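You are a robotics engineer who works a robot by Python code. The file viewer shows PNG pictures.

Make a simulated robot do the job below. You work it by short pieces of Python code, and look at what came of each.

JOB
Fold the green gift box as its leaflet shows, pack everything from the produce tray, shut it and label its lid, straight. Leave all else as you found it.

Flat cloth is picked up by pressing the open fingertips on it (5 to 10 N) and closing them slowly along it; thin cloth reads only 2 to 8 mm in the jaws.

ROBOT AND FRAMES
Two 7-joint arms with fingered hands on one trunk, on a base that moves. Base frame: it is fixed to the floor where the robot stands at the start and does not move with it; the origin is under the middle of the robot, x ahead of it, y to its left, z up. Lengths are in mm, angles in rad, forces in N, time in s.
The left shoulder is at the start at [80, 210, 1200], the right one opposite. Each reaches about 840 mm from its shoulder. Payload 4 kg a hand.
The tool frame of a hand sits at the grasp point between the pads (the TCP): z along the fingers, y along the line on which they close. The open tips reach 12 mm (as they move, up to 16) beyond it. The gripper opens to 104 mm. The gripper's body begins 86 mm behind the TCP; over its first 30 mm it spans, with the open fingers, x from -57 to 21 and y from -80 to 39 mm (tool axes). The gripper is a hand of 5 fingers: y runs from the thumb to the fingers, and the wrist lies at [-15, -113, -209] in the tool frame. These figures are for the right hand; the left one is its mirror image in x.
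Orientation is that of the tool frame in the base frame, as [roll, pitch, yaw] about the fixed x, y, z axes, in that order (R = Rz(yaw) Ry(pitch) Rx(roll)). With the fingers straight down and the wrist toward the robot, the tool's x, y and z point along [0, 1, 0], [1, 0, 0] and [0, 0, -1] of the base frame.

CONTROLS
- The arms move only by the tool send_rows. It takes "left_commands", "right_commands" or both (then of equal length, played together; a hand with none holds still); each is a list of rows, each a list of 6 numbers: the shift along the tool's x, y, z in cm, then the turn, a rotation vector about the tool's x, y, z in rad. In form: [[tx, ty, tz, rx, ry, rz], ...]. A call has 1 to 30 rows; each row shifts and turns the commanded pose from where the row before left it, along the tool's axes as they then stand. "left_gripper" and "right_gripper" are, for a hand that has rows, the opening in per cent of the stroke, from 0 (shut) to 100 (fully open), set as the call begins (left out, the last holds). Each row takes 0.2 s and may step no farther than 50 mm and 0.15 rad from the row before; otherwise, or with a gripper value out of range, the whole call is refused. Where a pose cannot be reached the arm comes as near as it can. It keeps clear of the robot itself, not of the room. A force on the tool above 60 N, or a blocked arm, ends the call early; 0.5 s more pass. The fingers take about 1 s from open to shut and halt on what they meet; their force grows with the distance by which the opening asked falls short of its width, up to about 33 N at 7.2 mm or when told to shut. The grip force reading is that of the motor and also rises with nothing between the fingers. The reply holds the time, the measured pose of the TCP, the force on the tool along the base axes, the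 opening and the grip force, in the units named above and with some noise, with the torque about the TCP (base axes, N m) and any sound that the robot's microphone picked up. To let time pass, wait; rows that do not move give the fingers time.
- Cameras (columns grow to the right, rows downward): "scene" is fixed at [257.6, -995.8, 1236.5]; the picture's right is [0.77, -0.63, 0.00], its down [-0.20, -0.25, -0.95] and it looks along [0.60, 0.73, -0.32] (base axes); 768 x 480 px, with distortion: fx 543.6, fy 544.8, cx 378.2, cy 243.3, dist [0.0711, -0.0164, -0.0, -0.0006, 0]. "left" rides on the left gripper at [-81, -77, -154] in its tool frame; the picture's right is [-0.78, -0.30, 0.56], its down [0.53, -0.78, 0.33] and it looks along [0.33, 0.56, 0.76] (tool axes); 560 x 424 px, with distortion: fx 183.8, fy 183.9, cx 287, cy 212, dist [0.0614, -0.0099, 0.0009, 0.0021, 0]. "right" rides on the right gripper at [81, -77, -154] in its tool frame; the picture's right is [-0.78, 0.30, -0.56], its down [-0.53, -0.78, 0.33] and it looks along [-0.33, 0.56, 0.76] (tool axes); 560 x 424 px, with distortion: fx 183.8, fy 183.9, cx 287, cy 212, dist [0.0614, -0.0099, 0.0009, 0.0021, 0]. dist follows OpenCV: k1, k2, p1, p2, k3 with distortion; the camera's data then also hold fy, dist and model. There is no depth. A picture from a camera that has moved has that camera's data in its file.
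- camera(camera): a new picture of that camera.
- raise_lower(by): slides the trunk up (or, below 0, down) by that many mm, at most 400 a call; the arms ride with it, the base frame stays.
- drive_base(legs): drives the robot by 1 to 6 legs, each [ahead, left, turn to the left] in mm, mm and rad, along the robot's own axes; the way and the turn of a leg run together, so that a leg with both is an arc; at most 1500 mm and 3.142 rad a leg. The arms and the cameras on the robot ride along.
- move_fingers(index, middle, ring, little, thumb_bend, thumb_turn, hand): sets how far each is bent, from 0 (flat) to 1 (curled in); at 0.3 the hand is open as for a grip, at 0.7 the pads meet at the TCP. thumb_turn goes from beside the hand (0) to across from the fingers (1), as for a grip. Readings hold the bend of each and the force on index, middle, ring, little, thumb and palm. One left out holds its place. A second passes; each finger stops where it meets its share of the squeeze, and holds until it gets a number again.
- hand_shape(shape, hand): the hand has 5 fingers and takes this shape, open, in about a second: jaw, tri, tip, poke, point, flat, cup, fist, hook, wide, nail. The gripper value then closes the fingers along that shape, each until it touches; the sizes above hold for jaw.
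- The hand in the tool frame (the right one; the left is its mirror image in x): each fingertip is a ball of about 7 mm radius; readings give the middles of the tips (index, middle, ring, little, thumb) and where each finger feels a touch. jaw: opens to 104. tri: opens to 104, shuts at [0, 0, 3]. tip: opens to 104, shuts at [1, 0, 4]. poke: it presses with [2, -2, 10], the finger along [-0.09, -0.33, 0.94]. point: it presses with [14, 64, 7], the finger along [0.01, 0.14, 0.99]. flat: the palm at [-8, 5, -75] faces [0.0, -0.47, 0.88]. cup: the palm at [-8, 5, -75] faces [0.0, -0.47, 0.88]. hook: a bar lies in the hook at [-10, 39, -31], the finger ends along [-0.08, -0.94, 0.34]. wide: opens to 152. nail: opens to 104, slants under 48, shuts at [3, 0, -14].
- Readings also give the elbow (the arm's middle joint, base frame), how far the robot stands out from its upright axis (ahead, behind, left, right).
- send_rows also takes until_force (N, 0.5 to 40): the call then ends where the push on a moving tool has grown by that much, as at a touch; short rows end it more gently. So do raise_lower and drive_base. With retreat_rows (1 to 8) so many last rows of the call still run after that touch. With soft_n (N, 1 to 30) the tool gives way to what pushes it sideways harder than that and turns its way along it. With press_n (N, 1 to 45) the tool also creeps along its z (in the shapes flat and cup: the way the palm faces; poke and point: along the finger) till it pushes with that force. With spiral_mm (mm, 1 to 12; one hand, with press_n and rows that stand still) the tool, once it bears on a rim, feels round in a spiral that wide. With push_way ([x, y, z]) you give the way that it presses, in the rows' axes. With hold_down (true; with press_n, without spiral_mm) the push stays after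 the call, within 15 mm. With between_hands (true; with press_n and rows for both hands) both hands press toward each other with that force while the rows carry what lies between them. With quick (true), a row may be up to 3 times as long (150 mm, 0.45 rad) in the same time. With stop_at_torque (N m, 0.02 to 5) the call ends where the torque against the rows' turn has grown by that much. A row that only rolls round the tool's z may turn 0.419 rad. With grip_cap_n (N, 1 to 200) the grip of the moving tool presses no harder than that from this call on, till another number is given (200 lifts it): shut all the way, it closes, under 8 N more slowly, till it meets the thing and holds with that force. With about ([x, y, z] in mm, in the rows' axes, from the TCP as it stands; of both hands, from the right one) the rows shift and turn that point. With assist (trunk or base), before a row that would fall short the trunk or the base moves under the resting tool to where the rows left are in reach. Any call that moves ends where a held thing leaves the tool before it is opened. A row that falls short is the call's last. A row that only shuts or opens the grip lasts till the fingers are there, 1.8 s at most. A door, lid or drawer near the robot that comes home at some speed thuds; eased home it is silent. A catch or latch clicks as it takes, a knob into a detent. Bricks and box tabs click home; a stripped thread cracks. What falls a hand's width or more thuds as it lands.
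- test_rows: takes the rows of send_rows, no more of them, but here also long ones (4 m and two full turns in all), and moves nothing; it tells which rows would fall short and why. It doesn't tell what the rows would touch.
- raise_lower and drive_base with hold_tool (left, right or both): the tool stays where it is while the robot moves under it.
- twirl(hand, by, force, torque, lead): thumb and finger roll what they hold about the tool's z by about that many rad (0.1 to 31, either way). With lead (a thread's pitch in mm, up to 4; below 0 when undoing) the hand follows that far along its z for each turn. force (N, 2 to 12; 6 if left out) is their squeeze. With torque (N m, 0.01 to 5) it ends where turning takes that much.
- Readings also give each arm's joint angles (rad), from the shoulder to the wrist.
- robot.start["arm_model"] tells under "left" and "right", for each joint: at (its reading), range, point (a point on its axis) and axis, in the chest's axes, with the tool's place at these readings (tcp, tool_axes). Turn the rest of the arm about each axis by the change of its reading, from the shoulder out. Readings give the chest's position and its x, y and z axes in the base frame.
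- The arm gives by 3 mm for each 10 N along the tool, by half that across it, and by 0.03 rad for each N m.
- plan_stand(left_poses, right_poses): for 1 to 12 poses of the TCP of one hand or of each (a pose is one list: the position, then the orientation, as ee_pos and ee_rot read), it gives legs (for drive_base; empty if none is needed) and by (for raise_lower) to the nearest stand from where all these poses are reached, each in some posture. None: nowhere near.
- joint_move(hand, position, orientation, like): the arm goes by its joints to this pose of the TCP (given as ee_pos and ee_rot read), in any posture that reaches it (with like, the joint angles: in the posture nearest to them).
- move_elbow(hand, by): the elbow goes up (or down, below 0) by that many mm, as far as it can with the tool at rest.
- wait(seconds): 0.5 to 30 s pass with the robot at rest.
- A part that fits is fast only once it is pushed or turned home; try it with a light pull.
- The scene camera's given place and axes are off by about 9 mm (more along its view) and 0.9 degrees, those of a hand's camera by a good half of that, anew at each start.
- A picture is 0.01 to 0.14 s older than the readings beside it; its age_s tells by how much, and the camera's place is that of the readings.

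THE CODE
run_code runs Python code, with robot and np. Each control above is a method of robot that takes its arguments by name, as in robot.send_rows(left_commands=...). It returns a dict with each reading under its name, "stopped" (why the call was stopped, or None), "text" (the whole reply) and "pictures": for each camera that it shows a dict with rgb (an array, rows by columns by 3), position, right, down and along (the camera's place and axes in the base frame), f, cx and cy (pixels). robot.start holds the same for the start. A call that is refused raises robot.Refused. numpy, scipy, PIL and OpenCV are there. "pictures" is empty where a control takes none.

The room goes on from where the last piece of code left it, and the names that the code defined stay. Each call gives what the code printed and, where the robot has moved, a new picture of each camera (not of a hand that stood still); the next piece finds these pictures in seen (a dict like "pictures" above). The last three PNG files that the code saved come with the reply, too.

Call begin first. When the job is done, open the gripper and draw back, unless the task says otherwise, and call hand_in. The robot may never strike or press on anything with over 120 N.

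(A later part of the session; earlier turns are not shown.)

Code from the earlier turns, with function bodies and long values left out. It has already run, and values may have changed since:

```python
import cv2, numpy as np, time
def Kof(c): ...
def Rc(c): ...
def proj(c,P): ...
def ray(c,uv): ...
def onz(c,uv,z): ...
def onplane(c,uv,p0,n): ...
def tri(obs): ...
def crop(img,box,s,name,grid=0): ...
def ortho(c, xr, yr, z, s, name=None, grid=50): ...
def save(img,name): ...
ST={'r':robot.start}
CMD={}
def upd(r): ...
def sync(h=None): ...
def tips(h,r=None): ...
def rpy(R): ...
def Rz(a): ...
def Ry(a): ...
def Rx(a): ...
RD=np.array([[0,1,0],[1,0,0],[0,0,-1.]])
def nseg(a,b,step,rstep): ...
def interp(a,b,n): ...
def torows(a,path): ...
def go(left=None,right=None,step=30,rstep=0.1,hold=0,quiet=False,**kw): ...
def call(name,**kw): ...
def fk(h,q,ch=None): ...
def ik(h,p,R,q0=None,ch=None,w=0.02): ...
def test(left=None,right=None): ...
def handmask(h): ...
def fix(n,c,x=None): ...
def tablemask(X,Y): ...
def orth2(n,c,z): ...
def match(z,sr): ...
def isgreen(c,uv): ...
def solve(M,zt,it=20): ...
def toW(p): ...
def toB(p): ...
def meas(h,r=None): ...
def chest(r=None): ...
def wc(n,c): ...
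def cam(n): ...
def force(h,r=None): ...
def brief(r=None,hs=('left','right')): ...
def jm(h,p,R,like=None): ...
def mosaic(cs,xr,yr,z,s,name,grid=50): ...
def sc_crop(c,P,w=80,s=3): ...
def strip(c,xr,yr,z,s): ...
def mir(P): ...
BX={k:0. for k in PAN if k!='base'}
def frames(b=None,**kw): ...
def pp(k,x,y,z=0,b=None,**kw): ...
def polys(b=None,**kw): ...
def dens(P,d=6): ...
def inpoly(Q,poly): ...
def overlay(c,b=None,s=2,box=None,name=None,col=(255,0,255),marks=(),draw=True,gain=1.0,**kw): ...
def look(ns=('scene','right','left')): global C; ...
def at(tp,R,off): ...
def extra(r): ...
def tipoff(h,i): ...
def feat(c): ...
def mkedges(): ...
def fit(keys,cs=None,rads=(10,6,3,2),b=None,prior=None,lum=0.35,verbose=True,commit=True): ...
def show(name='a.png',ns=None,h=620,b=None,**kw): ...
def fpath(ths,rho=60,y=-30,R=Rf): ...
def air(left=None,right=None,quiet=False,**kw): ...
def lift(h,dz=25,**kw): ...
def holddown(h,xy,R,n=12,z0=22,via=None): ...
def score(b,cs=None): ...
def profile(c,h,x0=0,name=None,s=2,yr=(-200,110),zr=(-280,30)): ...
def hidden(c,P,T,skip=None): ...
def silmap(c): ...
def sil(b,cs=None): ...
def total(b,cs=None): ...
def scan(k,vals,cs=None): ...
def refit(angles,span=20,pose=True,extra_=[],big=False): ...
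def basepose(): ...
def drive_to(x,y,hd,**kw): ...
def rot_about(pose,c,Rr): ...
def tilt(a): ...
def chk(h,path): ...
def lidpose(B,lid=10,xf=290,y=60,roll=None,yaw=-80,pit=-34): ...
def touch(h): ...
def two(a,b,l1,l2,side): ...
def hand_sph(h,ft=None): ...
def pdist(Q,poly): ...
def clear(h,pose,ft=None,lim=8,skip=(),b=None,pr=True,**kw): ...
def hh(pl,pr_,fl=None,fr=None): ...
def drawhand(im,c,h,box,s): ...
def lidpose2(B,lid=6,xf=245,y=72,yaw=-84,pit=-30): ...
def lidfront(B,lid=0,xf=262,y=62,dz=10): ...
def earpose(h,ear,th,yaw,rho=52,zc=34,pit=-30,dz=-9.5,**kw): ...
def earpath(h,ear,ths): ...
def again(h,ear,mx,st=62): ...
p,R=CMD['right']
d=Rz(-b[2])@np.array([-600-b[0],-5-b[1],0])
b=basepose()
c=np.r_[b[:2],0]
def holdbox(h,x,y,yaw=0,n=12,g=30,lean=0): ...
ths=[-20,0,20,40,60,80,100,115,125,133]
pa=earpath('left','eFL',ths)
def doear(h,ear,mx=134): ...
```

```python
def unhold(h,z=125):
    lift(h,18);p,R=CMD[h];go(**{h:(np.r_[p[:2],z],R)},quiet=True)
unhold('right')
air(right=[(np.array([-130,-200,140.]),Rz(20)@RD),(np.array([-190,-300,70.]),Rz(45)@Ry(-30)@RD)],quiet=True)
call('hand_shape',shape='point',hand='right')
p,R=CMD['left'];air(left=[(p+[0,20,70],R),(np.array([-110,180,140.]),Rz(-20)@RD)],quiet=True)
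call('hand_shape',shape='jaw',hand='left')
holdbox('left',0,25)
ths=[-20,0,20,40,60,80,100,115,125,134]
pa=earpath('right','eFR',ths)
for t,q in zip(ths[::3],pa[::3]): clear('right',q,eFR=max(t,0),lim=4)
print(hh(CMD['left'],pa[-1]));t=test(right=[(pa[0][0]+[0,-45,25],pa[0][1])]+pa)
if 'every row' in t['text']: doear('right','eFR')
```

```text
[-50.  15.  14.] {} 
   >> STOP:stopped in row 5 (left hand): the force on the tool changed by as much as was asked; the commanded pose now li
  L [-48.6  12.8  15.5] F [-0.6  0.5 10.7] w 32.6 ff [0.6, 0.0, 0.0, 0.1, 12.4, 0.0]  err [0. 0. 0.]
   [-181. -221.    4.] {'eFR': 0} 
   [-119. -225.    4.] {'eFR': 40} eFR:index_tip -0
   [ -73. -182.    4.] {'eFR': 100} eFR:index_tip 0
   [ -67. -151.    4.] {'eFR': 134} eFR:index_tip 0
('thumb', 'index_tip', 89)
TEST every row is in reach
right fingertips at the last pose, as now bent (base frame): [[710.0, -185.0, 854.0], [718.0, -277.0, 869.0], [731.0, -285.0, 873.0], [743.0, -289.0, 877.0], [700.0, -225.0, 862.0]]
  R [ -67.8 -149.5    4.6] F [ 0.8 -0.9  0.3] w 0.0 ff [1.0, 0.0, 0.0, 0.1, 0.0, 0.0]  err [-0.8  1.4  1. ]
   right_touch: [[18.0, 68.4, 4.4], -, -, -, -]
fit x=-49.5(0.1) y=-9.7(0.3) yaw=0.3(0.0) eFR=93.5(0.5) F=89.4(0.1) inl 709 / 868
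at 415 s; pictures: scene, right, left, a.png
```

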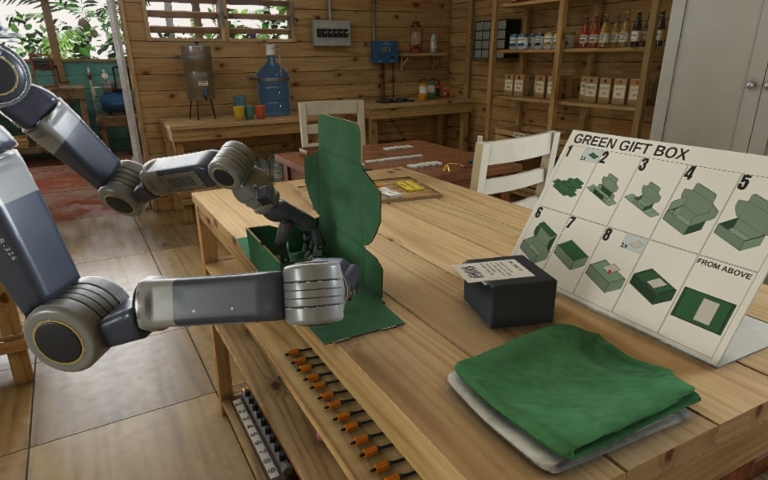

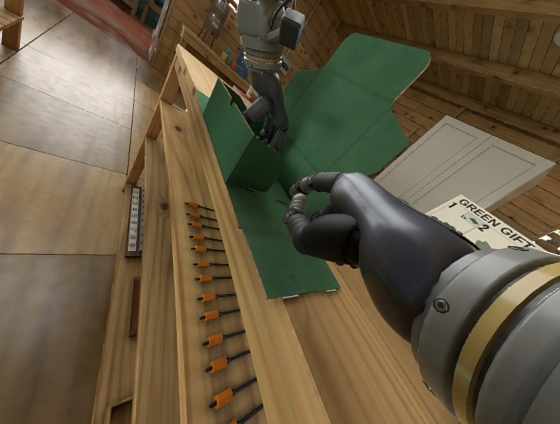

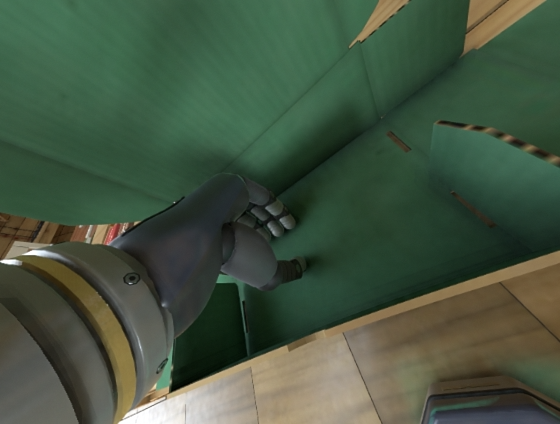

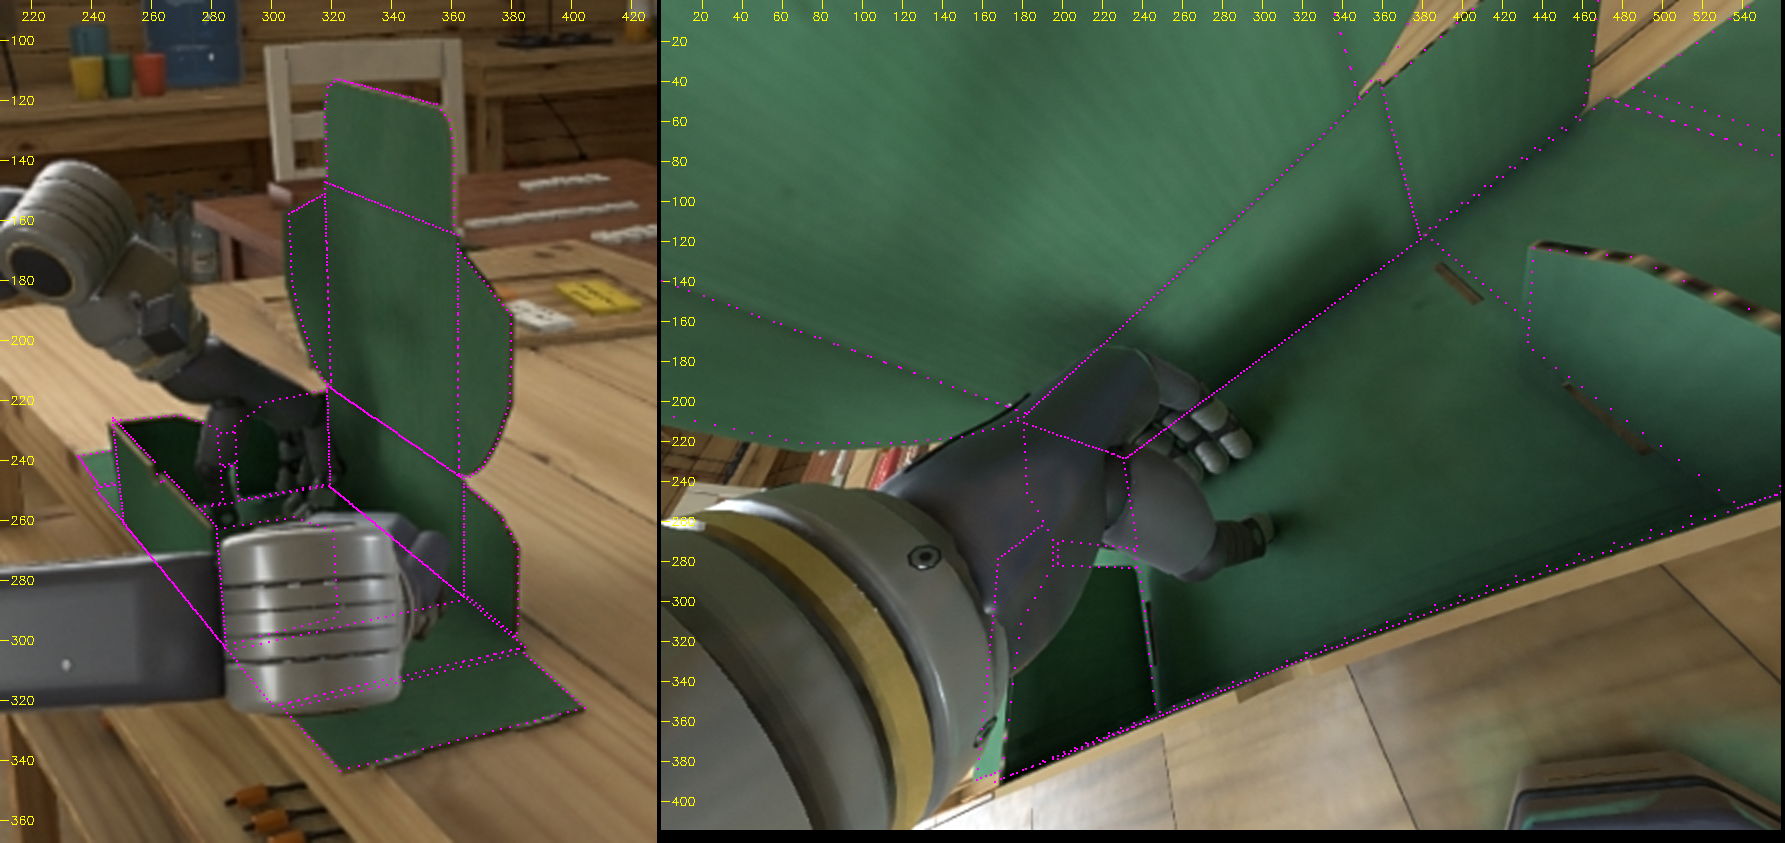

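```python
def earpath(h,ear,ths):
    if ear[1]=='B': return [earpose(h,ear,t,np.interp(t,[-20,0,40,125,140],[-84,-84,-82,-74,-70]),rho=55) for t in ths]
    return [earpose(h,ear,t,np.interp(t,[0,60,125,140],[-45,-60,-85,-95])) for t in ths]
pa=earpath('right','eBR',ths)
clear('right',(pa[0][0]+[0,-45,25],pa[0][1]),lim=25)
for t,q in zip(ths,pa): clear('right',q,eBR=max(t,0),lim=12,skip=('sR','pR','iR','table','base'))
t=test(right=[(pa[0][0]+[-60,-45,25],pa[0][1]),(pa[0][0]+[0,-45,25],pa[0][1])]+pa)
```

```text
[  64. -274.   28.] {} eBR:index_tip 25; disp:palm 23; label:little 3
   [  64. -229.    3.] {'eBR': 0} disp:palm 22; label:palm -3
   [  46. -235.    3.] {'eBR': 0} eBR:index -2; eBR:index_tip -1; label:palm 12
   [  25. -235.    3.] {'eBR': 20} eBR:index_tip -1; eBR:index 1
   [   6. -229.    3.] {'eBR': 40} eBR:index_tip -0; eBR:index 3
   [ -10. -217.    3.] {'eBR': 60} eBR:index_tip -0; eBR:index 5
   [ -22. -200.    3.] {'eBR': 80} eBR:index_tip -0; eBR:index 7
   [ -27. -181.    3.] {'eBR': 100} eBR:index_tip 0; eBR:index 7
   [ -27. -166.    3.] {'eBR': 115} eBR:index_tip 0; eBR:index 7
   [ -24. -157.    3.] {'eBR': 125} eBR:index_tip 0; eBR:index 7
   [ -22. -149.    3.] {'eBR': 134} eBR:index_tip 0; eBR:index 7
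TEST right hand would fall short: row 1, 2, 3, 4, 5, 6 (row 1: joint 4 at its end (1 is at the shoulder); short by 20.0 mm and 0.07 rad; another posture of the arm reaches the last pose; with assist the robot looks for a place from which the rows are in reach)
right fingertips at the last pose, as now bent (base frame): [[773.0, -195.0, 854.0], [749.0, -284.0, 869.0], [759.0, -296.0, 873.0], [769.0, -303.0, 877.0], [750.0, -229.0, 862.0]]
at 415 s; pictures: scene
```

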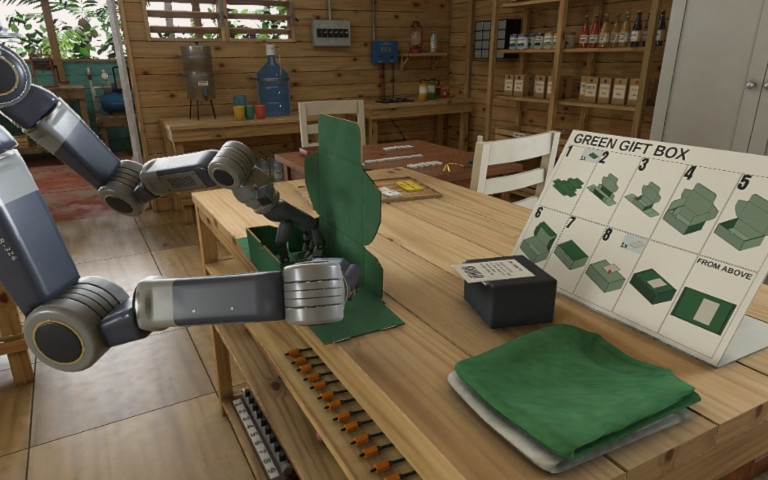

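```python
def earpath(h,ear,ths):
    if ear[1]=='B': return [earpose(h,ear,t,np.interp(t,[-20,0,40,125,140],[-76,-76,-80,-74,-70]),rho=np.interp(t,[0,30],[62,55]),pit=np.interp(t,[10,70],[-14,-30]),zc=np.interp(t,[10,70],[42,34])) for t in ths]
    return [earpose(h,ear,t,np.interp(t,[0,60,125,140],[-45,-60,-85,-95])) for t in ths]
ths=[-8,0,10,20,40,60,80,100,115,125,134]
pa=earpath('right','eBR',ths)
pre=[(pa[0][0]+[-70,-35,15],pa[0][1]),(pa[0][0]+[0,-30,10],pa[0][1])]
for q in pre: clear('right',q,lim=25,skip=('sR','pR','iR','table','base'))
for t,q in zip(ths[:6],pa): clear('right',q,eBR=max(t,0),lim=18,skip=('sR','pR','iR','table','base'))
call('drive_base',legs=[[110,-55,0.12]],hold_tool='both');call('wait',seconds=.5);sync();print(basepose());brief()
chk('right',pre+pa[::3]);t=test(right=pre+pa)
```

```text
[ -25. -282.   43.] {} 
   [  45. -277.   38.] {} eBR:index_tip 15; eBR:index 18; label:little 22
   [  45. -247.   28.] {'eBR': 0} eBR:index 7; eBR:index_tip 8; eBR:thumb_tip 14; label:little 29
   [  36. -249.   28.] {'eBR': 0} eBR:index -2; eBR:index_tip -1; eBR:thumb_tip 16
   [  27. -248.   28.] {'eBR': 10} eBR:index -1; eBR:index_tip -1; eBR:thumb_tip 15
   [  19. -244.   24.] {'eBR': 20} eBR:index_tip -1; eBR:index 0; eBR:thumb_tip 16
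   [   4. -233.   15.] {'eBR': 40} eBR:index_tip -1; eBR:index 3
   [ -12. -218.    7.] {'eBR': 60} eBR:index_tip -0; eBR:index 5
[-492.85  -57.83    3.86]
  L [-49.7  14.6  17.6] F [ 1.2 -0.3 11.7] w 30.6 ff [1.7, 0.0, 0.0, 0.0, 10.5, 0.0]  err [0. 0. 0.]
  R [ -99.1 -249.8   36.9] F [-0.  -0.1 -0.3] w 95.9 ff [0.0, 0.0, 0.1, 0.0, 0.1, 0.1]  err [0. 0. 0.]
tcp [ -25. -282.   43.] cam [-130. -372.  174.] wrist [ -49. -442.  218.] elbow [-291. -306.  104.] q [ 0.5  0.5  0.1  1.4  0.9 -2.  -1.5] 
tcp [  45. -277.   38.] cam [ -60. -367.  169.] wrist [  21. -437.  213.] elbow [-242. -318.  131.] q [ 0.4  0.7  0.1  1.1  0.9 -1.8 -1.5] 
tcp [  45. -247.   28.] cam [ -60. -337.  159.] wrist [  22. -407.  203.] elbow [-250. -306.  124.] q [ 0.4  0.6  0.   1.2  0.9 -1.8 -1.5] 
tcp [  19. -244.   24.] cam [ -85. -343.  149.] wrist [  -1. -412.  191.] elbow [-269. -302.  113.] q [ 0.4  0.5  0.1  1.2  0.9 -1.8 -1.5] 
tcp [ -23. -200.    3.] cam [-133. -323.   98.] wrist [ -52. -401.  128.] elbow [-325. -279.   90.] q [ 0.4  0.3  0.1  1.3  1.1 -1.8 -1.6] 
tcp [ -24. -157.    3.] cam [-141. -274.   98.] wrist [ -65. -357.  128.] elbow [-349. -268.   84.] q [ 0.3  0.2  0.1  1.4  1.2 -1.6 -1.5] 
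TEST every row is in reach
right fingertips at the last pose, as now bent (base frame): [[775.0, -197.0, 854.0], [751.0, -286.0, 868.0], [761.0, -298.0, 871.0], [771.0, -305.0, 875.0], [751.0, -231.0, 861.0]]
at 420 s; pictures: scene
```

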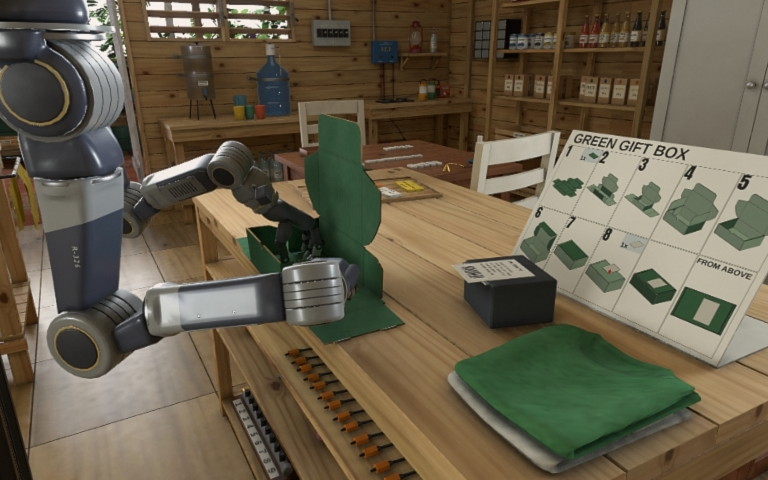

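```python
look();refit(['B'],span=4)
pa=earpath('right','eBR',ths)
pre=[(pa[0][0]+[-70,-36,15],pa[0][1]),(pa[0][0]+[0,-34,10],pa[0][1])]
air(right=pre[0],quiet=True);air(right=[pre[1],pa[0]],step=15)
go(right=pa[1:],step=8,rstep=0.06,hold=4);touch('right')
pb=earpath('right','eBR',[115,100,80,65]);p1,R1=pb[-1]
go(right=pb+[(p1+[-30,-40,30],R1)],step=12,rstep=0.08,hold=3,quiet=True)
look();BX['eBR']=88;refit(['eBR','B','eFR'],span=16)
show(ns=['scene','left'])
```

```text
fit x=-49.6(0.1) y=-10.7(0.2) yaw=0.1(0.0) B=88.8(0.1) inl 729 / 896
  R [  45.2 -249.1   28.7] F [ 0.1 -0.1 -0.3] w 95.9 ff [0.1, 0.0, 0.0, 0.1, 0.0, 0.0]  err [ 1.  -0.5  1. ]
  R [ -21.9 -150.2    4.4] F [-0.5 -1.1 -0.1] w 0.4 ff [0.9, 0.1, 0.1, 0.1, 0.0, 0.0]  err [0.9 0.4 0.9]
   right_touch: [[10.6, 70.5, 5.6], -, -, -, -]
fit x=-50.1(0.1) y=-10.4(0.2) yaw=-0.0(0.0) eBR=92.4(0.2) B=87.0(0.1) eFR=96.4(0.4) inl 850 / 996
at 433 s; pictures: scene, right, a.png
```

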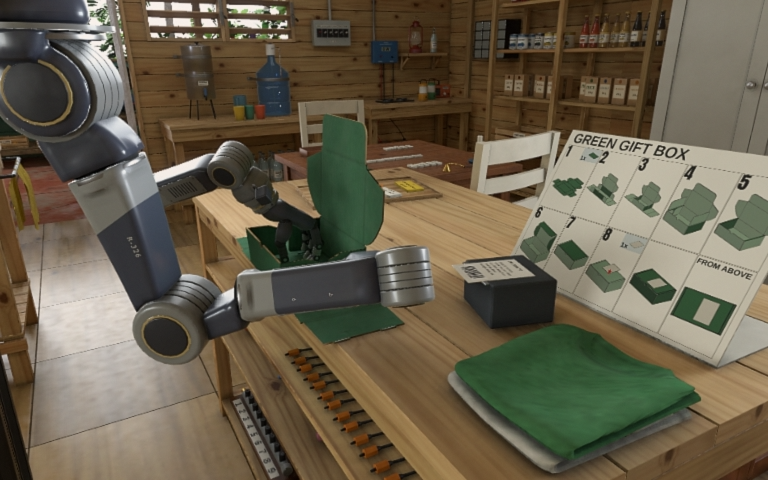

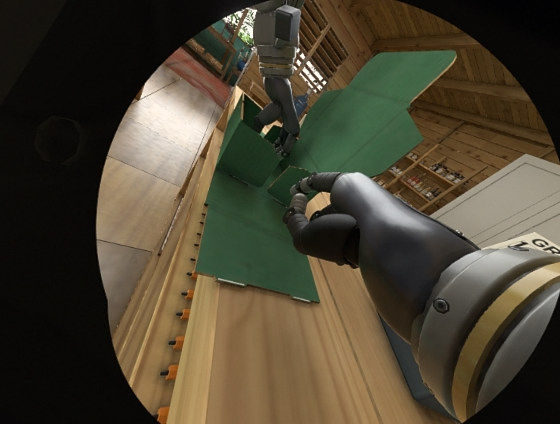

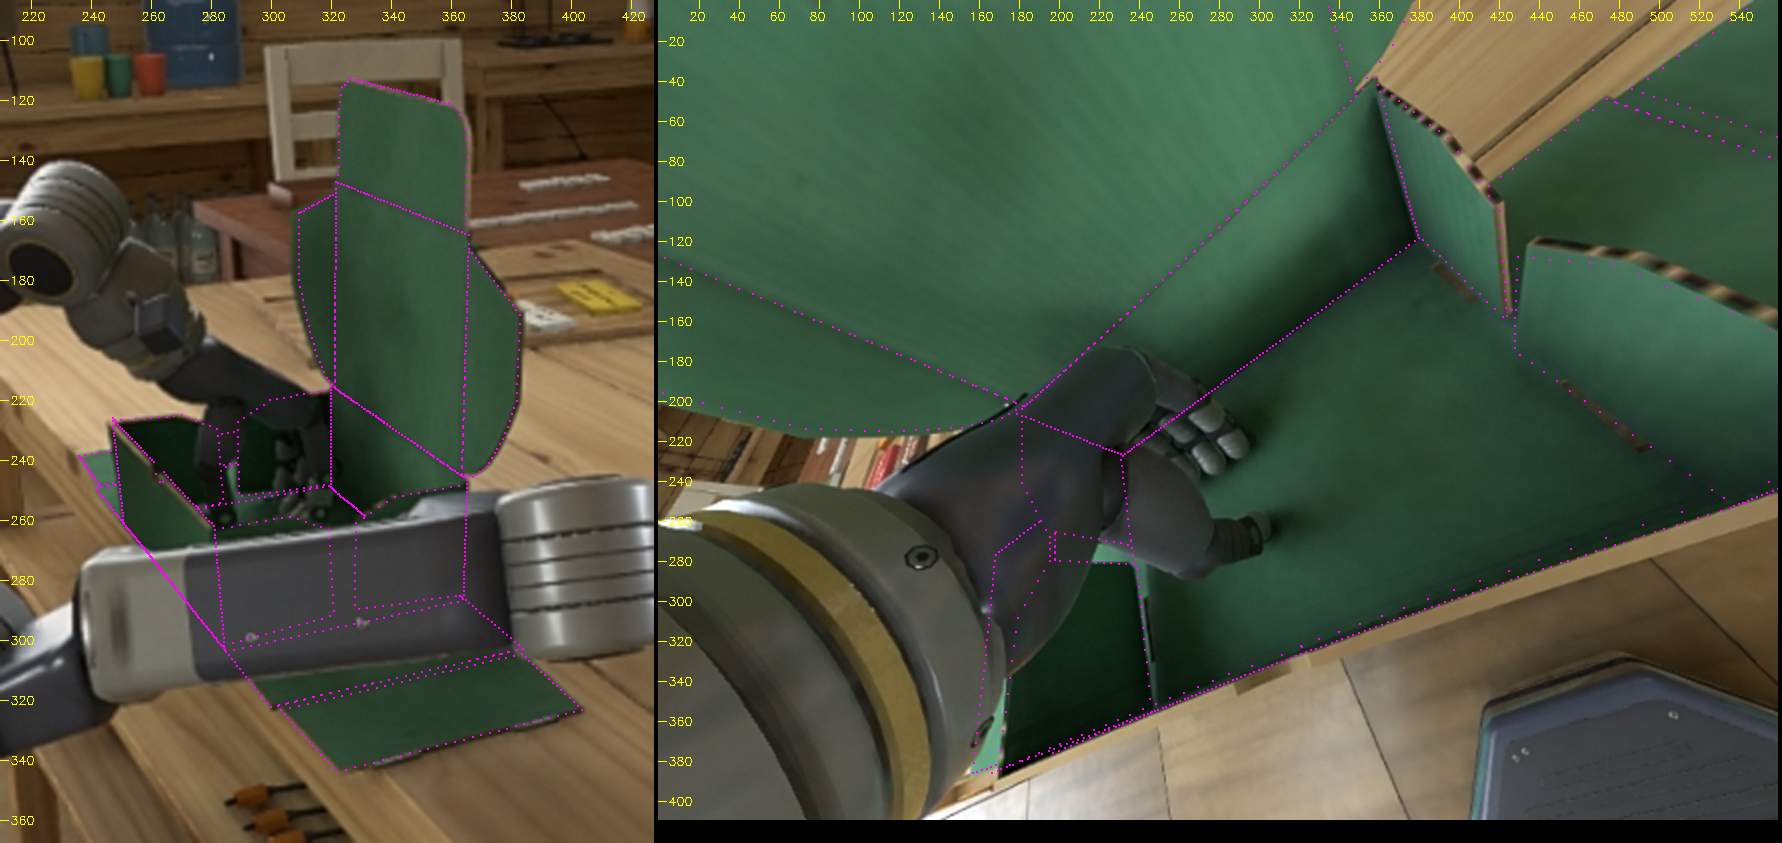

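```python
air(right=[(np.array([-120,-300,70.]),Rz(60)@Ry(-28)@RD),(np.array([-190,-300,60.]),Rz(35)@Ry(-22)@RD)],quiet=True)
b=basepose();d=Rz(-b[2])@np.array([-620-b[0],-20-b[1],0])
call('drive_base',legs=[[float(d[0]),float(d[1]),-0.05]],hold_tool='both');call('wait',seconds=.5);sync();print(basepose());brief()
call('hand_shape',shape='flat',hand='right');print(ST['r']['right_fingertips'])
look();refit(['B'],span=4)
def sidepose(h,th,xin,rho=112,dz=-9.5,yaw=22,pit=-26,ref=0):
    n='R' if h=='right' else 'L';sy=-1 if h=='right' else 1
    P=pp('i'+n,xin,sy*(118.5+rho),dz,**{'s'+n:th,'r'+n:0})
    return at(P,Rz(BX['yaw']-sy*yaw)@Ry(pit)@RD,tipoff(h,ref))
seq=[(0,-125,-24),(0,-84,-24),(0,-84,-12),(8,-84,-9.5),(16,-70,-9.5),(25,-58,-9.5),(45,-52,-9.5),(65,-52,-9.5),(88,-52,-9.5)]
pa=[sidepose('right',t,x,dz=dz) for t,x,dz in seq]
for (t,x,dz),q in zip(seq,pa): clear('right',q,sR=t,lim=7)
t=test(right=pa)
```

```text
[-619.85  -11.53    0.88]
  L [-49.9  13.3  15.2] F [-0.2  1.8 12.8] w 33.3 ff [1.3, 0.7, 0.1, 0.1, 10.1, 0.0]  err [0. 0. 0.]
  R [-192.2 -300.3   60. ] F [-0.2  0.1 -0.5] w 96.1 ff [0.0, 0.0, 0.0, 0.0, 0.1, 0.0]  err [0. 0. 0.]
[[11.3, 94.8, -22.3], [-11.7, 101.1, -14.9], [-32.1, 92.5, -17.9], [-55.5, 67.2, -27.2], [41.5, 56.6, -46.5]]
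fit x=-49.9(0.1) y=-9.5(0.1) yaw=0.0(0.0) B=86.8(0.1) inl 795 / 1026
   [-241. -279.  -84.] {'sR': 0} 
   [-200. -279.  -84.] {'sR': 0} 
   [-200. -279.  -72.] {'sR': 0} iR:ring 2; iR:middle 3; iR:middle_tip 6
   [-200. -279.  -54.] {'sR': 8} iR:middle 3; iR:ring 5; iR:index_tip 5
   [-186. -277.  -38.] {'sR': 16} iR:index_tip -0; iR:index 0; iR:middle 2
   [-174. -272.  -21.] {'sR': 25} iR:index -2; iR:index_tip -0; iR:middle 4
   [-168. -253.   12.] {'sR': 45} iR:index -0; iR:index_tip 0
   [-168. -223.   37.] {'sR': 65} iR:index_tip 0; iR:index 2
   [-168. -180.   51.] {'sR': 88} iR:index_tip 0; iR:index 4
TEST every row is in reach
right fingertips at the last pose, as now bent (base frame): [[681.0, -228.0, 932.0], [694.0, -248.0, 929.0], [688.0, -271.0, 927.0], [666.0, -299.0, 925.0], [631.0, -205.0, 938.0]]
at 442 s; pictures: scene, right
```

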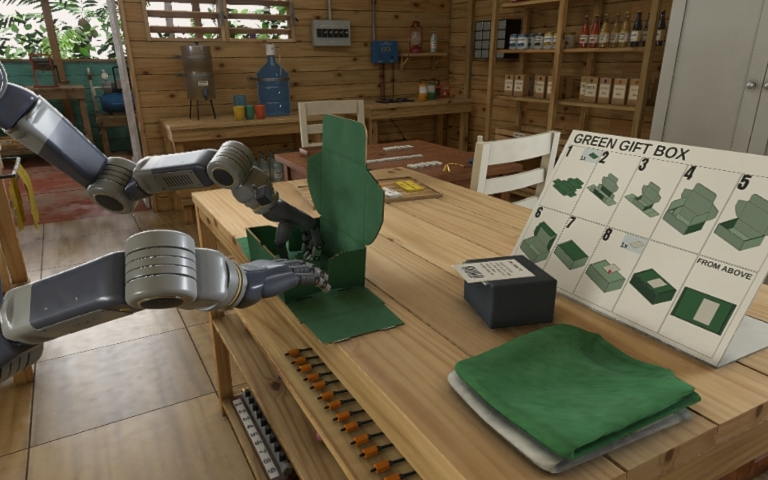

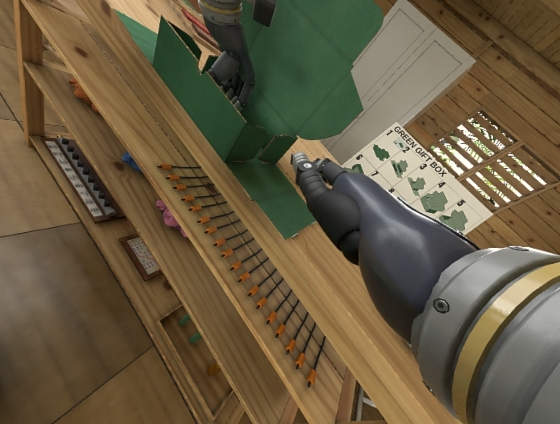

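```python
seq=[(0,-125,-24),(0,-79,-24),(0,-79,-14),(6,-79,-11),(12,-78,-10),(18,-68,-9.5),(25,-58,-9.5),(35,-53,-9.5),(50,-52,-9.5),(65,-52,-9.5),(78,-52,-9.5),(90,-52,-9.5)]
pa=[sidepose('right',t,x,dz=dz) for t,x,dz in seq]
air(right=[(pa[0][0]+[0,0,90],pa[0][1]),pa[0]],quiet=True)
go(right=pa[1],step=8,hold=2);print(tips('right'))
go(right=pa[2:7],step=6,hold=2);touch('right')
look();BX['sR']=25;refit(['sR','rR'],span=14);show(ns=['scene','right'])
```

```text
R [-194.8 -279.7  -82.8] F [-0.7  0.1  0.1] w 0.1 ff [0.1, 1.0, 0.0, 0.0, 0.0, 0.1]  err [-0.2 -1.   1.3]
[[-128.97 -240.74  -18.54]
 [-110.31 -256.95  -20.  ]
 [-110.16 -281.58  -18.12]
 [-126.13 -311.72  -17.38]
 [-180.67 -231.27  -15.85]]
  R [-174.1 -274.3  -21.4] F [-0.  -0.4 -1. ] w 0.1 ff [1.0, 0.0, 0.0, 0.1, 0.0, 0.1]  err [-0.5 -2.  -0. ]
   right_touch: [[14.8, 92.4, -44.2], -, -, -, -]
fit x=-50.3(0.1) y=-9.9(0.1) yaw=0.1(0.0) sR=25.3(0.3) rR=4.9(1.1) inl 747 / 977
at 451 s; pictures: scene, right, a.png
```

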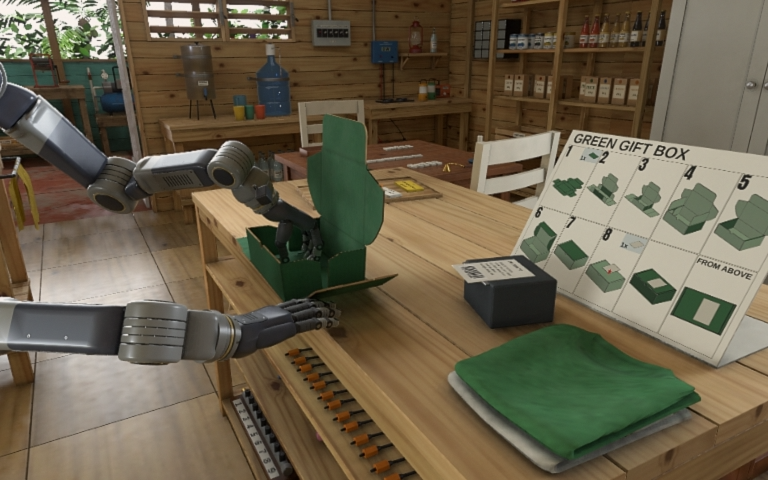

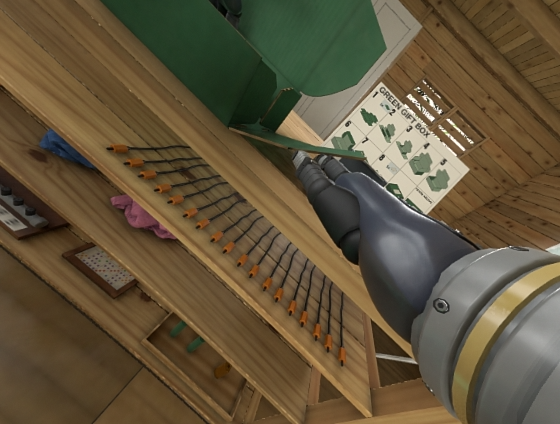

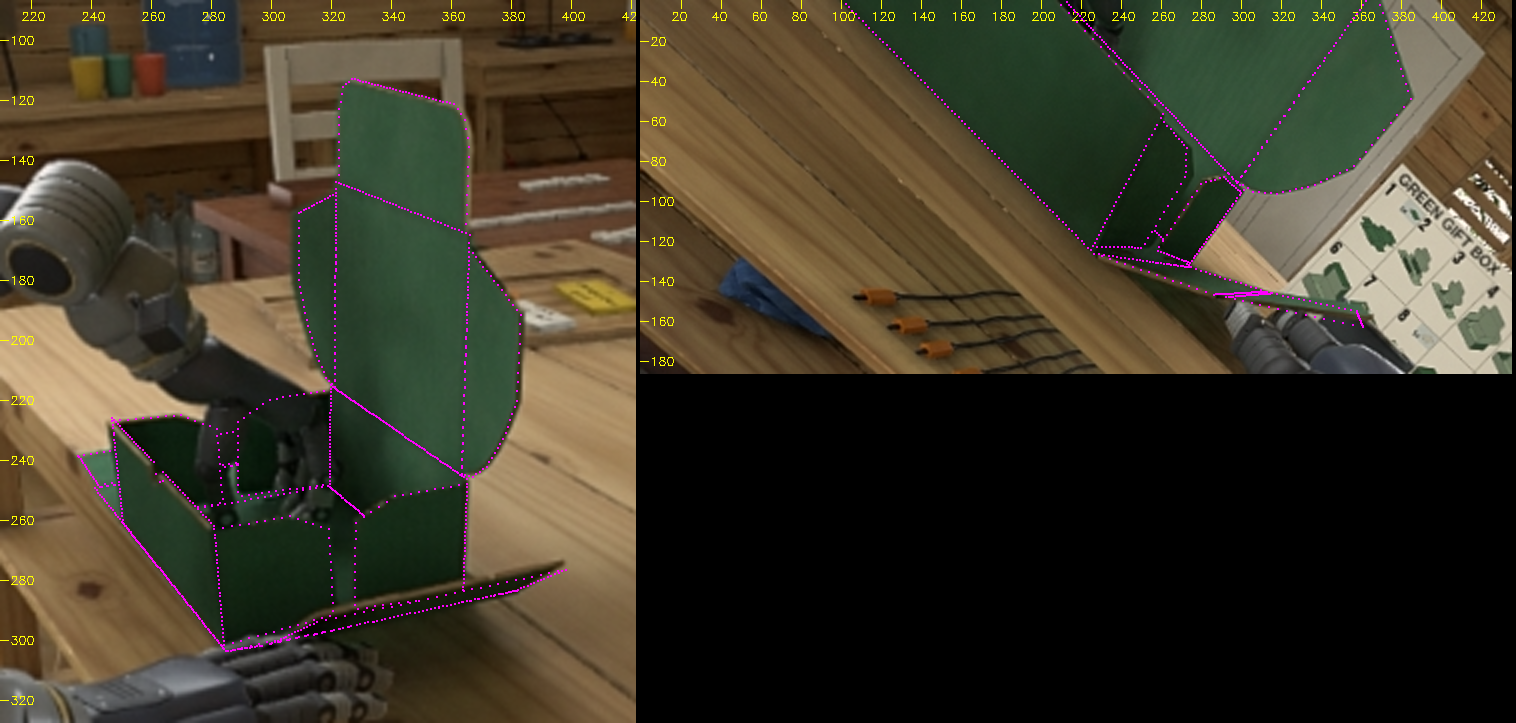

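```python
go(right=pa[7:]+[sidepose('right',93,-52)],step=8,hold=4);touch('right')
look();BX.update(sR=89,rR=8);refit(['sR','rR'],span=10);a=overlay(C['scene'],s=3,box=(220,170,420,350))
go(right=[sidepose('right',t,-52) for t in(80,65,50)]+[sidepose('right',45,-110)],step=12,hold=3)
look();BX.update(sR=62,rR=2);refit(['sR','rR'],span=14);b=overlay(C['scene'],s=3,box=(220,170,420,350))
save(np.hstack([a,b]),'a.png')
```

```text
R [-169.7 -173.    48.2] F [ 0.4 -0.7  0.6] w 96.2 ff [0.9, 0.1, 0.1, 0.0, 0.1, 0.1]  err [-1.  -1.9  1.1]
   right_touch: [[17.0, 102.3, -23.0], -, -, -, -]
fit x=-50.2(0.1) y=-9.8(0.1) yaw=0.1(0.0) sR=92.9(0.2) rR=-1.8(0.8) inl 630 / 906
  R [-227.1 -254.3   11.5] F [-0.1  0.  -0.2] w 96.2 ff [0.0, 0.0, 0.0, 0.1, 0.1, 0.0]  err [-1.4 -0.3  1.2]
fit x=-50.2(0.1) y=-9.6(0.1) yaw=0.0(0.0) sR=59.1(0.7) rR=-6.4(1.4) inl 693 / 876
at 459 s; pictures: scene, right, a.png
```

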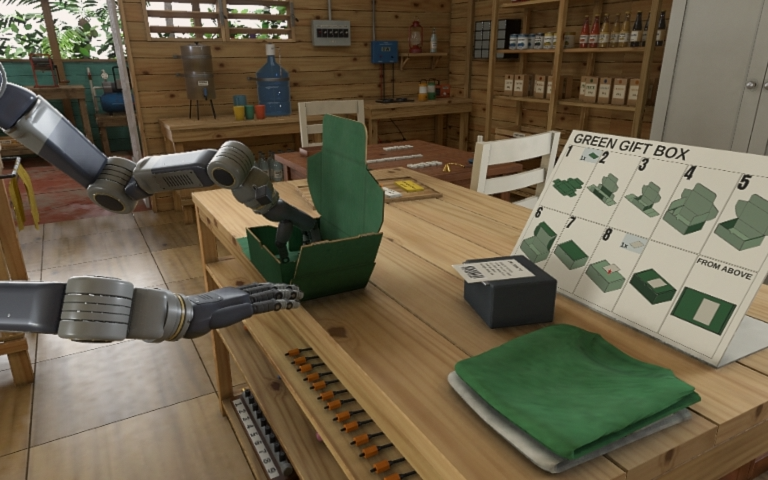

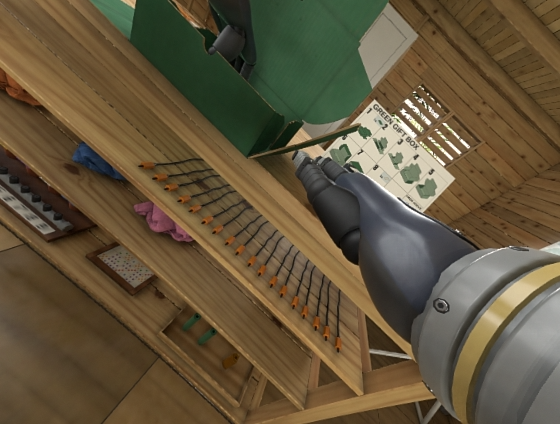

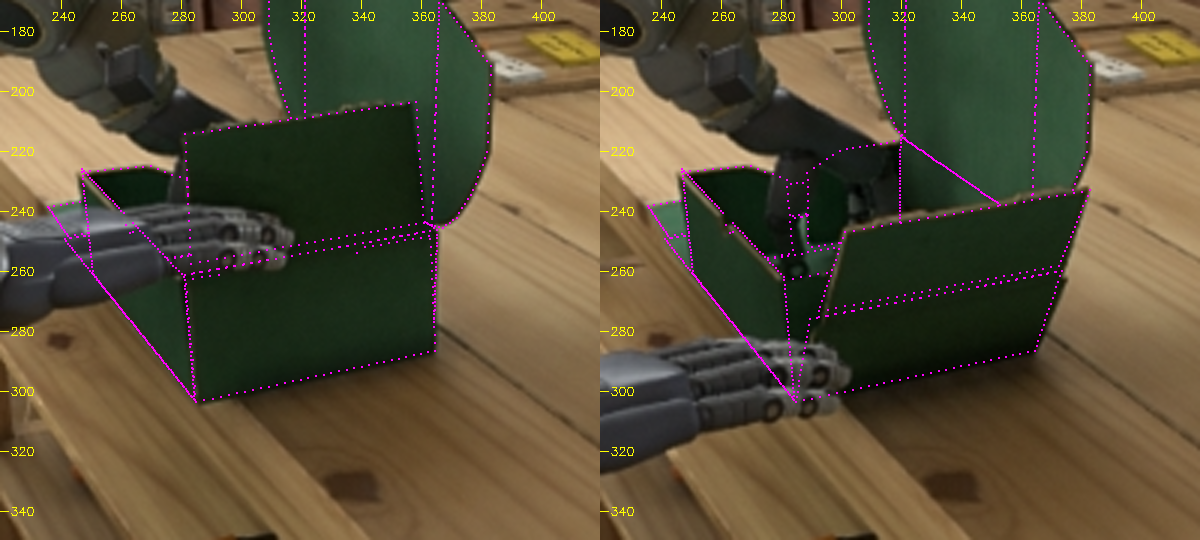

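```python
BX.update(sR=56,rR=0)
p,R=CMD['right'];air(right=[(p+[-20,-20,40],R),(np.array([-200,-290,130.]),Rz(15)@RD)],quiet=True)
call('hand_shape',shape='jaw',hand='right')
unhold('left',110)
Rq=Ry(17)@Rz(-87)@RD
go(left=CMD['left'],hold=3,left_gripper=60,quiet=True)
a=(pp('base',-42,20,17),Rq);b_=(pp('base',-62,20,17),Rq)
clear('left',a,lim=10);clear('left',b_,lim=10);clear('left',(a[0]+[0,0,90],Rq),lim=10)
t=test(left=[(a[0]+[0,0,95],Rq),a,(a[0]+[-45,0,0],Rq)])
if 'every row' in t['text']:
    air(left=[(a[0]+[0,0,95],Rq),a]);tp=tips('left');print(tp)
    gap=min(tp[0,0],tp[4,0])-8-pp('F',-90,20,1.5)[0];print(gap)
    go(left=(a[0]+[-gap-22,0,0],Rq),step=5,hold=1);touch('left')
    go(left=[(a[0]+[-gap-5,0,0],Rq),(a[0]+[-gap-5,0,100],Rq)],quiet=True)
    look();BX['x']-=22;refit(['sR','B','F'],span=5,big=True);show(ns=['scene'])
```

```text
[-92.  10.  19.] {} base:ring_tip -2; base:middle_tip -0; base:index_tip 4; table:ring_tip 1
   [-112.   10.   19.] {} base:ring_tip -2; base:middle_tip -0; base:index_tip 4; F:index_tip 1; F:thumb_tip 4; F:index 4; table:ring_tip 1
   [-92.  10. 108.] {} 
TEST every row is in reach
left fingertips at the last pose, as now bent (base frame): [[665.0, -106.0, 833.0], [681.0, -109.0, 828.0], [697.0, -111.0, 826.0], [715.0, -117.0, 834.0], [683.0, -31.0, 834.0]]
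!! off/contact left [-1.83  0.25  1.3 ]
  L [-94.1  10.7  19.8] F [0.4 0.2 6.4] w 60.6 ff [0.0, 0.0, 7.1, 0.0, 0.1, 0.1]  err [-1.8  0.2  1.3]
[[-99.32 -27.81  17.04]
 [-82.7  -27.47  12.21]
 [-66.75 -26.29  11.97]
 [-47.06 -27.7   18.97]
 [-96.    49.14  17.39]]
19.050530104327805
  L [-132.7   10.    21.1] F [ 2.3 -0.1  5.9] w 61.3 ff [1.0, 0.0, 5.4, 0.1, 0.0, 0.0]  err [ 0.6 -0.4  2.6]
   left_touch: [[-11.0, 40.1, 7.0], -, [30.9, 39.9, 8.9], -, -]
fit x=-67.5(0.2) y=-7.9(0.1) yaw=1.4(0.1) sR=56.1(0.1) B=86.6(0.1) F=89.9(0.2) inl 884 / 1127
at 475 s; pictures: scene, right, left, a.png
```

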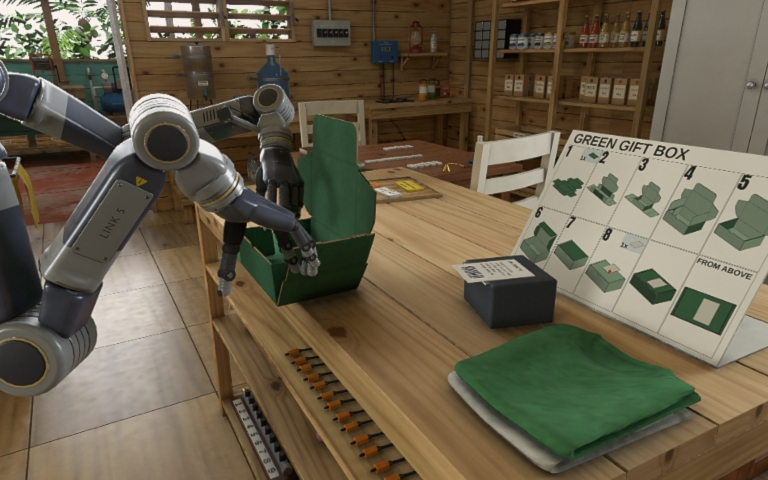

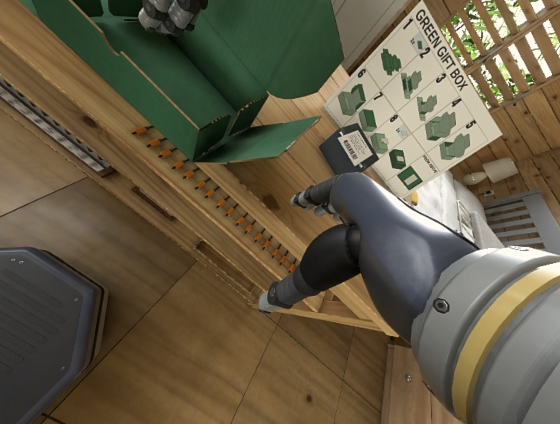

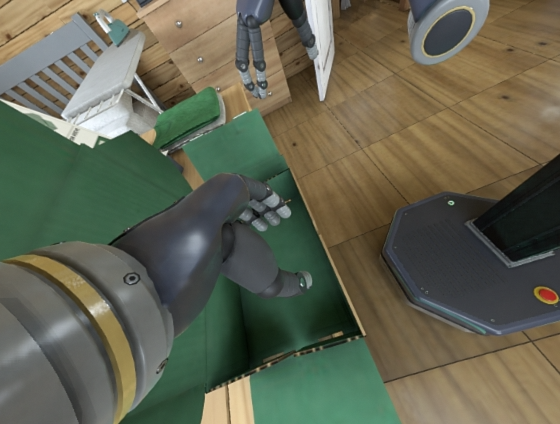

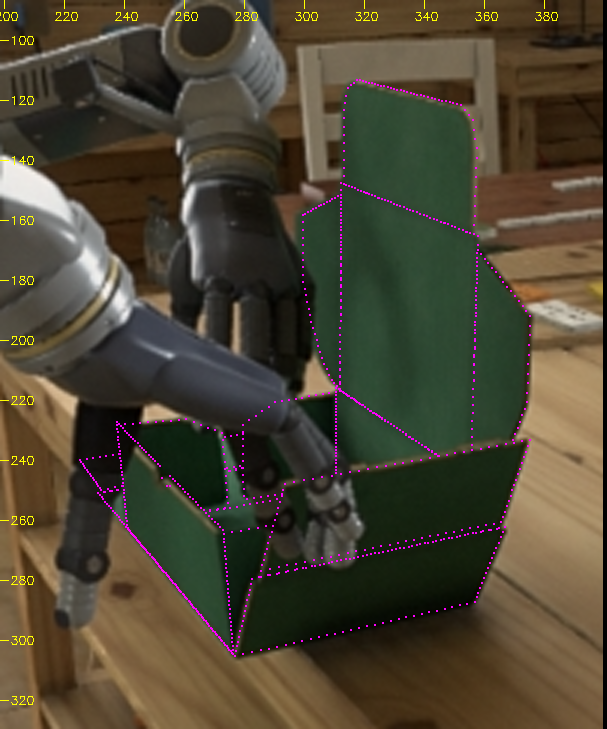

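```python
p,R=CMD['left']
air(left=[(p+[-10,0,30],R),(np.array([-170,200,150.]),Rz(-50)@RD),(np.array([-230,290,70.]),Rz(-25)@Ry(-24)@RD)],quiet=True)
call('hand_shape',shape='flat',hand='left');print(ST['r']['left_fingertips'])
air(right=[(np.array([-200,-200,190.]),Rz(5)@RD),(np.array([-110,-60,150.]),RD)],quiet=True)
holdbox('right',8,-20,n=14)
seq=[(0,-125,-24),(0,-84,-24),(0,-84,-14),(6,-84,-11),(12,-82,-10),(18,-68,-9.5),(25,-58,-9.5),(35,-53,-9.5),(50,-52,-9.5),(65,-52,-9.5),(78,-52,-9.5),(90,-52,-9.5)]
pa=[sidepose('left',t,x,dz=dz) for t,x,dz in seq]
for (t,x,dz),q in zip(seq,pa): clear('left',q,sL=t,lim=7)
print(hh(pa[-1],CMD['right']))
t=test(left=[(pa[0][0]+[0,0,90],pa[0][1])]+pa)
```

```text
[[-11.2, 91.8, -19.8], [10.4, 103.0, -16.5], [32.2, 93.6, -21.0], [52.2, 71.8, -29.5], [-46.4, 53.6, -45.9]]
   [-59. -28.  14.] {} 
   >> STOP:stopped in row 4 (right hand): the force on the tool changed by as much as was asked; the commanded pose now l
  R [-60.  -26.4  16.8] F [-2.1 -0.7 13. ] w 29.7 ff [0.7, 0.5, 0.1, 0.0, 12.9, 0.0]  err [0. 0. 0.]
   [-264.  258.  -87.] {'sL': 0} 
   [-223.  259.  -87.] {'sL': 0} 
   [-223.  259.  -77.] {'sL': 0} iL:ring -1; iL:middle 2; iL:ring_tip 4
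   [-223.  260.  -63.] {'sL': 6} iL:ring 1; iL:middle 1; iL:middle_tip 4
   [-221.  259.  -50.] {'sL': 12} iL:middle 2; iL:ring 4; iL:index_tip 4
   [-207.  257.  -38.] {'sL': 18} iL:index -1; iL:index_tip -0; iL:middle 1
   [-197.  253.  -25.] {'sL': 25} iL:index -2; iL:index_tip -0; iL:middle 4
   [-192.  245.   -7.] {'sL': 35} iL:index -1; iL:index_tip -0
   [-190.  227.   16.] {'sL': 50} iL:index_tip -0; iL:index 1
   [-190.  204.   34.] {'sL': 65} iL:index_tip -0; iL:index 2
   [-189.  181.   44.] {'sL': 78} iL:index_tip -0; iL:index 3
   [-188.  157.   49.] {'sL': 90} iL:index_tip 0; iL:index 4
('thumb_tip', 'cam', 60)
TEST every row is in reach
left fingertips at the last pose, as now bent (base frame): [[717.0, 31.0, 930.0], [739.0, 45.0, 930.0], [743.0, 68.0, 930.0], [734.0, 100.0, 931.0], [663.0, 32.0, 933.0]]
at 494 s; pictures: scene, right, left
```

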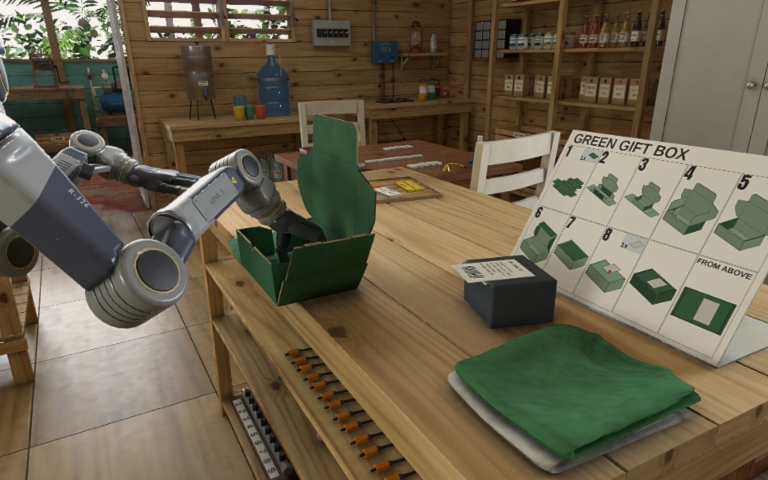

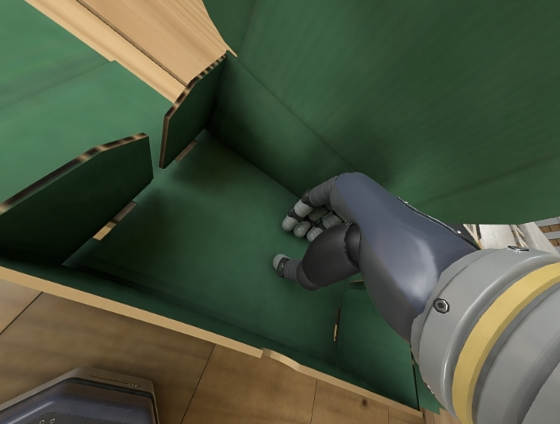

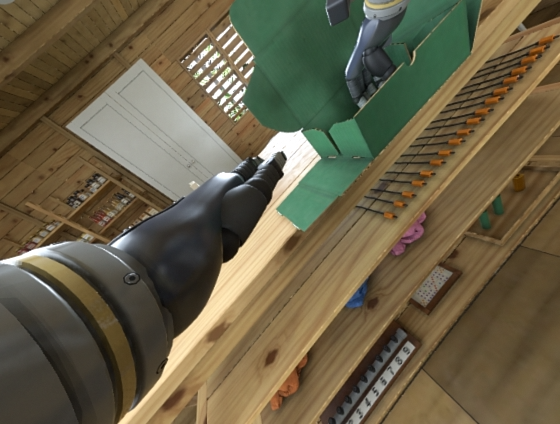

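```python
air(left=[(pa[0][0]+[0,0,90],pa[0][1]),pa[0]],quiet=True)
go(left=pa[1],step=8,hold=2);print(tips('left'))
r=go(left=pa[2:7],step=6,hold=2);touch('left')
look();BX['sL']=25;refit(['sL'],span=25)
if BX['sL']>15:
    go(left=pa[7:]+[sidepose('left',94,-52)],step=8,hold=4);touch('left')
    look();BX.update(sL=89,rL=4);refit(['sL','rL'],span=10);a=overlay(C['right'],s=2,box=(0,0,330,300))
    go(left=[sidepose('left',t,-52) for t in(80,65,50)]+[sidepose('left',45,-110)],step=12,hold=3)
    look();BX.update(sL=58,rL=0);refit(['sL','rL'],span=14);b=overlay(C['right'],s=2,box=(0,0,330,300))
    save(np.hstack([a,b]),'a.png')
```

```text
L [-221.9  257.1  -87.5] F [ 0.4  0.1 -0. ] w 96.2 ff [0.0, 0.0, 0.0, 0.0, 0.0, 0.0]  err [ 1.1 -2.1 -0.1]
[[-156.45  218.05  -22.49]
 [-137.98  236.4   -23.49]
 [-137.86  260.41  -21.97]
 [-153.27  289.88  -20.72]
 [-208.81  208.59  -21.09]]
  L [-196.3  251.9  -23.5] F [-0.5  0.7 -1.3] w 0.0 ff [1.3, 0.1, 0.0, 0.0, 0.0, 0.1]  err [ 0.5 -1.4  1.2]
   left_touch: [[-16.0, 99.3, -31.4], -, -, -, -]
fit x=-67.0(0.2) y=-8.4(0.1) yaw=0.4(0.1) sL=22.0(0.2) inl 714 / 904
  L [-187.5  150.4   49.1] F [-0.3  1.3  0.4] w 96.1 ff [1.6, 0.0, 0.0, 0.1, 0.1, 0.0]  err [-1.   0.8  0.4]
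   left_touch: [[-16.2, 101.8, -23.1], -, -, -, -]
fit x=-66.1(0.1) y=-7.8(0.2) yaw=0.5(0.1) sL=100.5(0.2) rL=4.4(1.4) inl 705 / 863
  L [-243.8  232.6   12.7] F [-0.3 -0.   0.2] w 0.0 ff [0.0, 0.1, 0.0, 0.0, 0.0, 0.0]  err [-0.1 -1.5  1.5]
fit x=-66.5(0.2) y=-8.9(0.1) yaw=0.5(0.1) sL=56.5(0.3) rL=3.5(0.9) inl 812 / 977
at 512 s; pictures: scene, left, a.png
```

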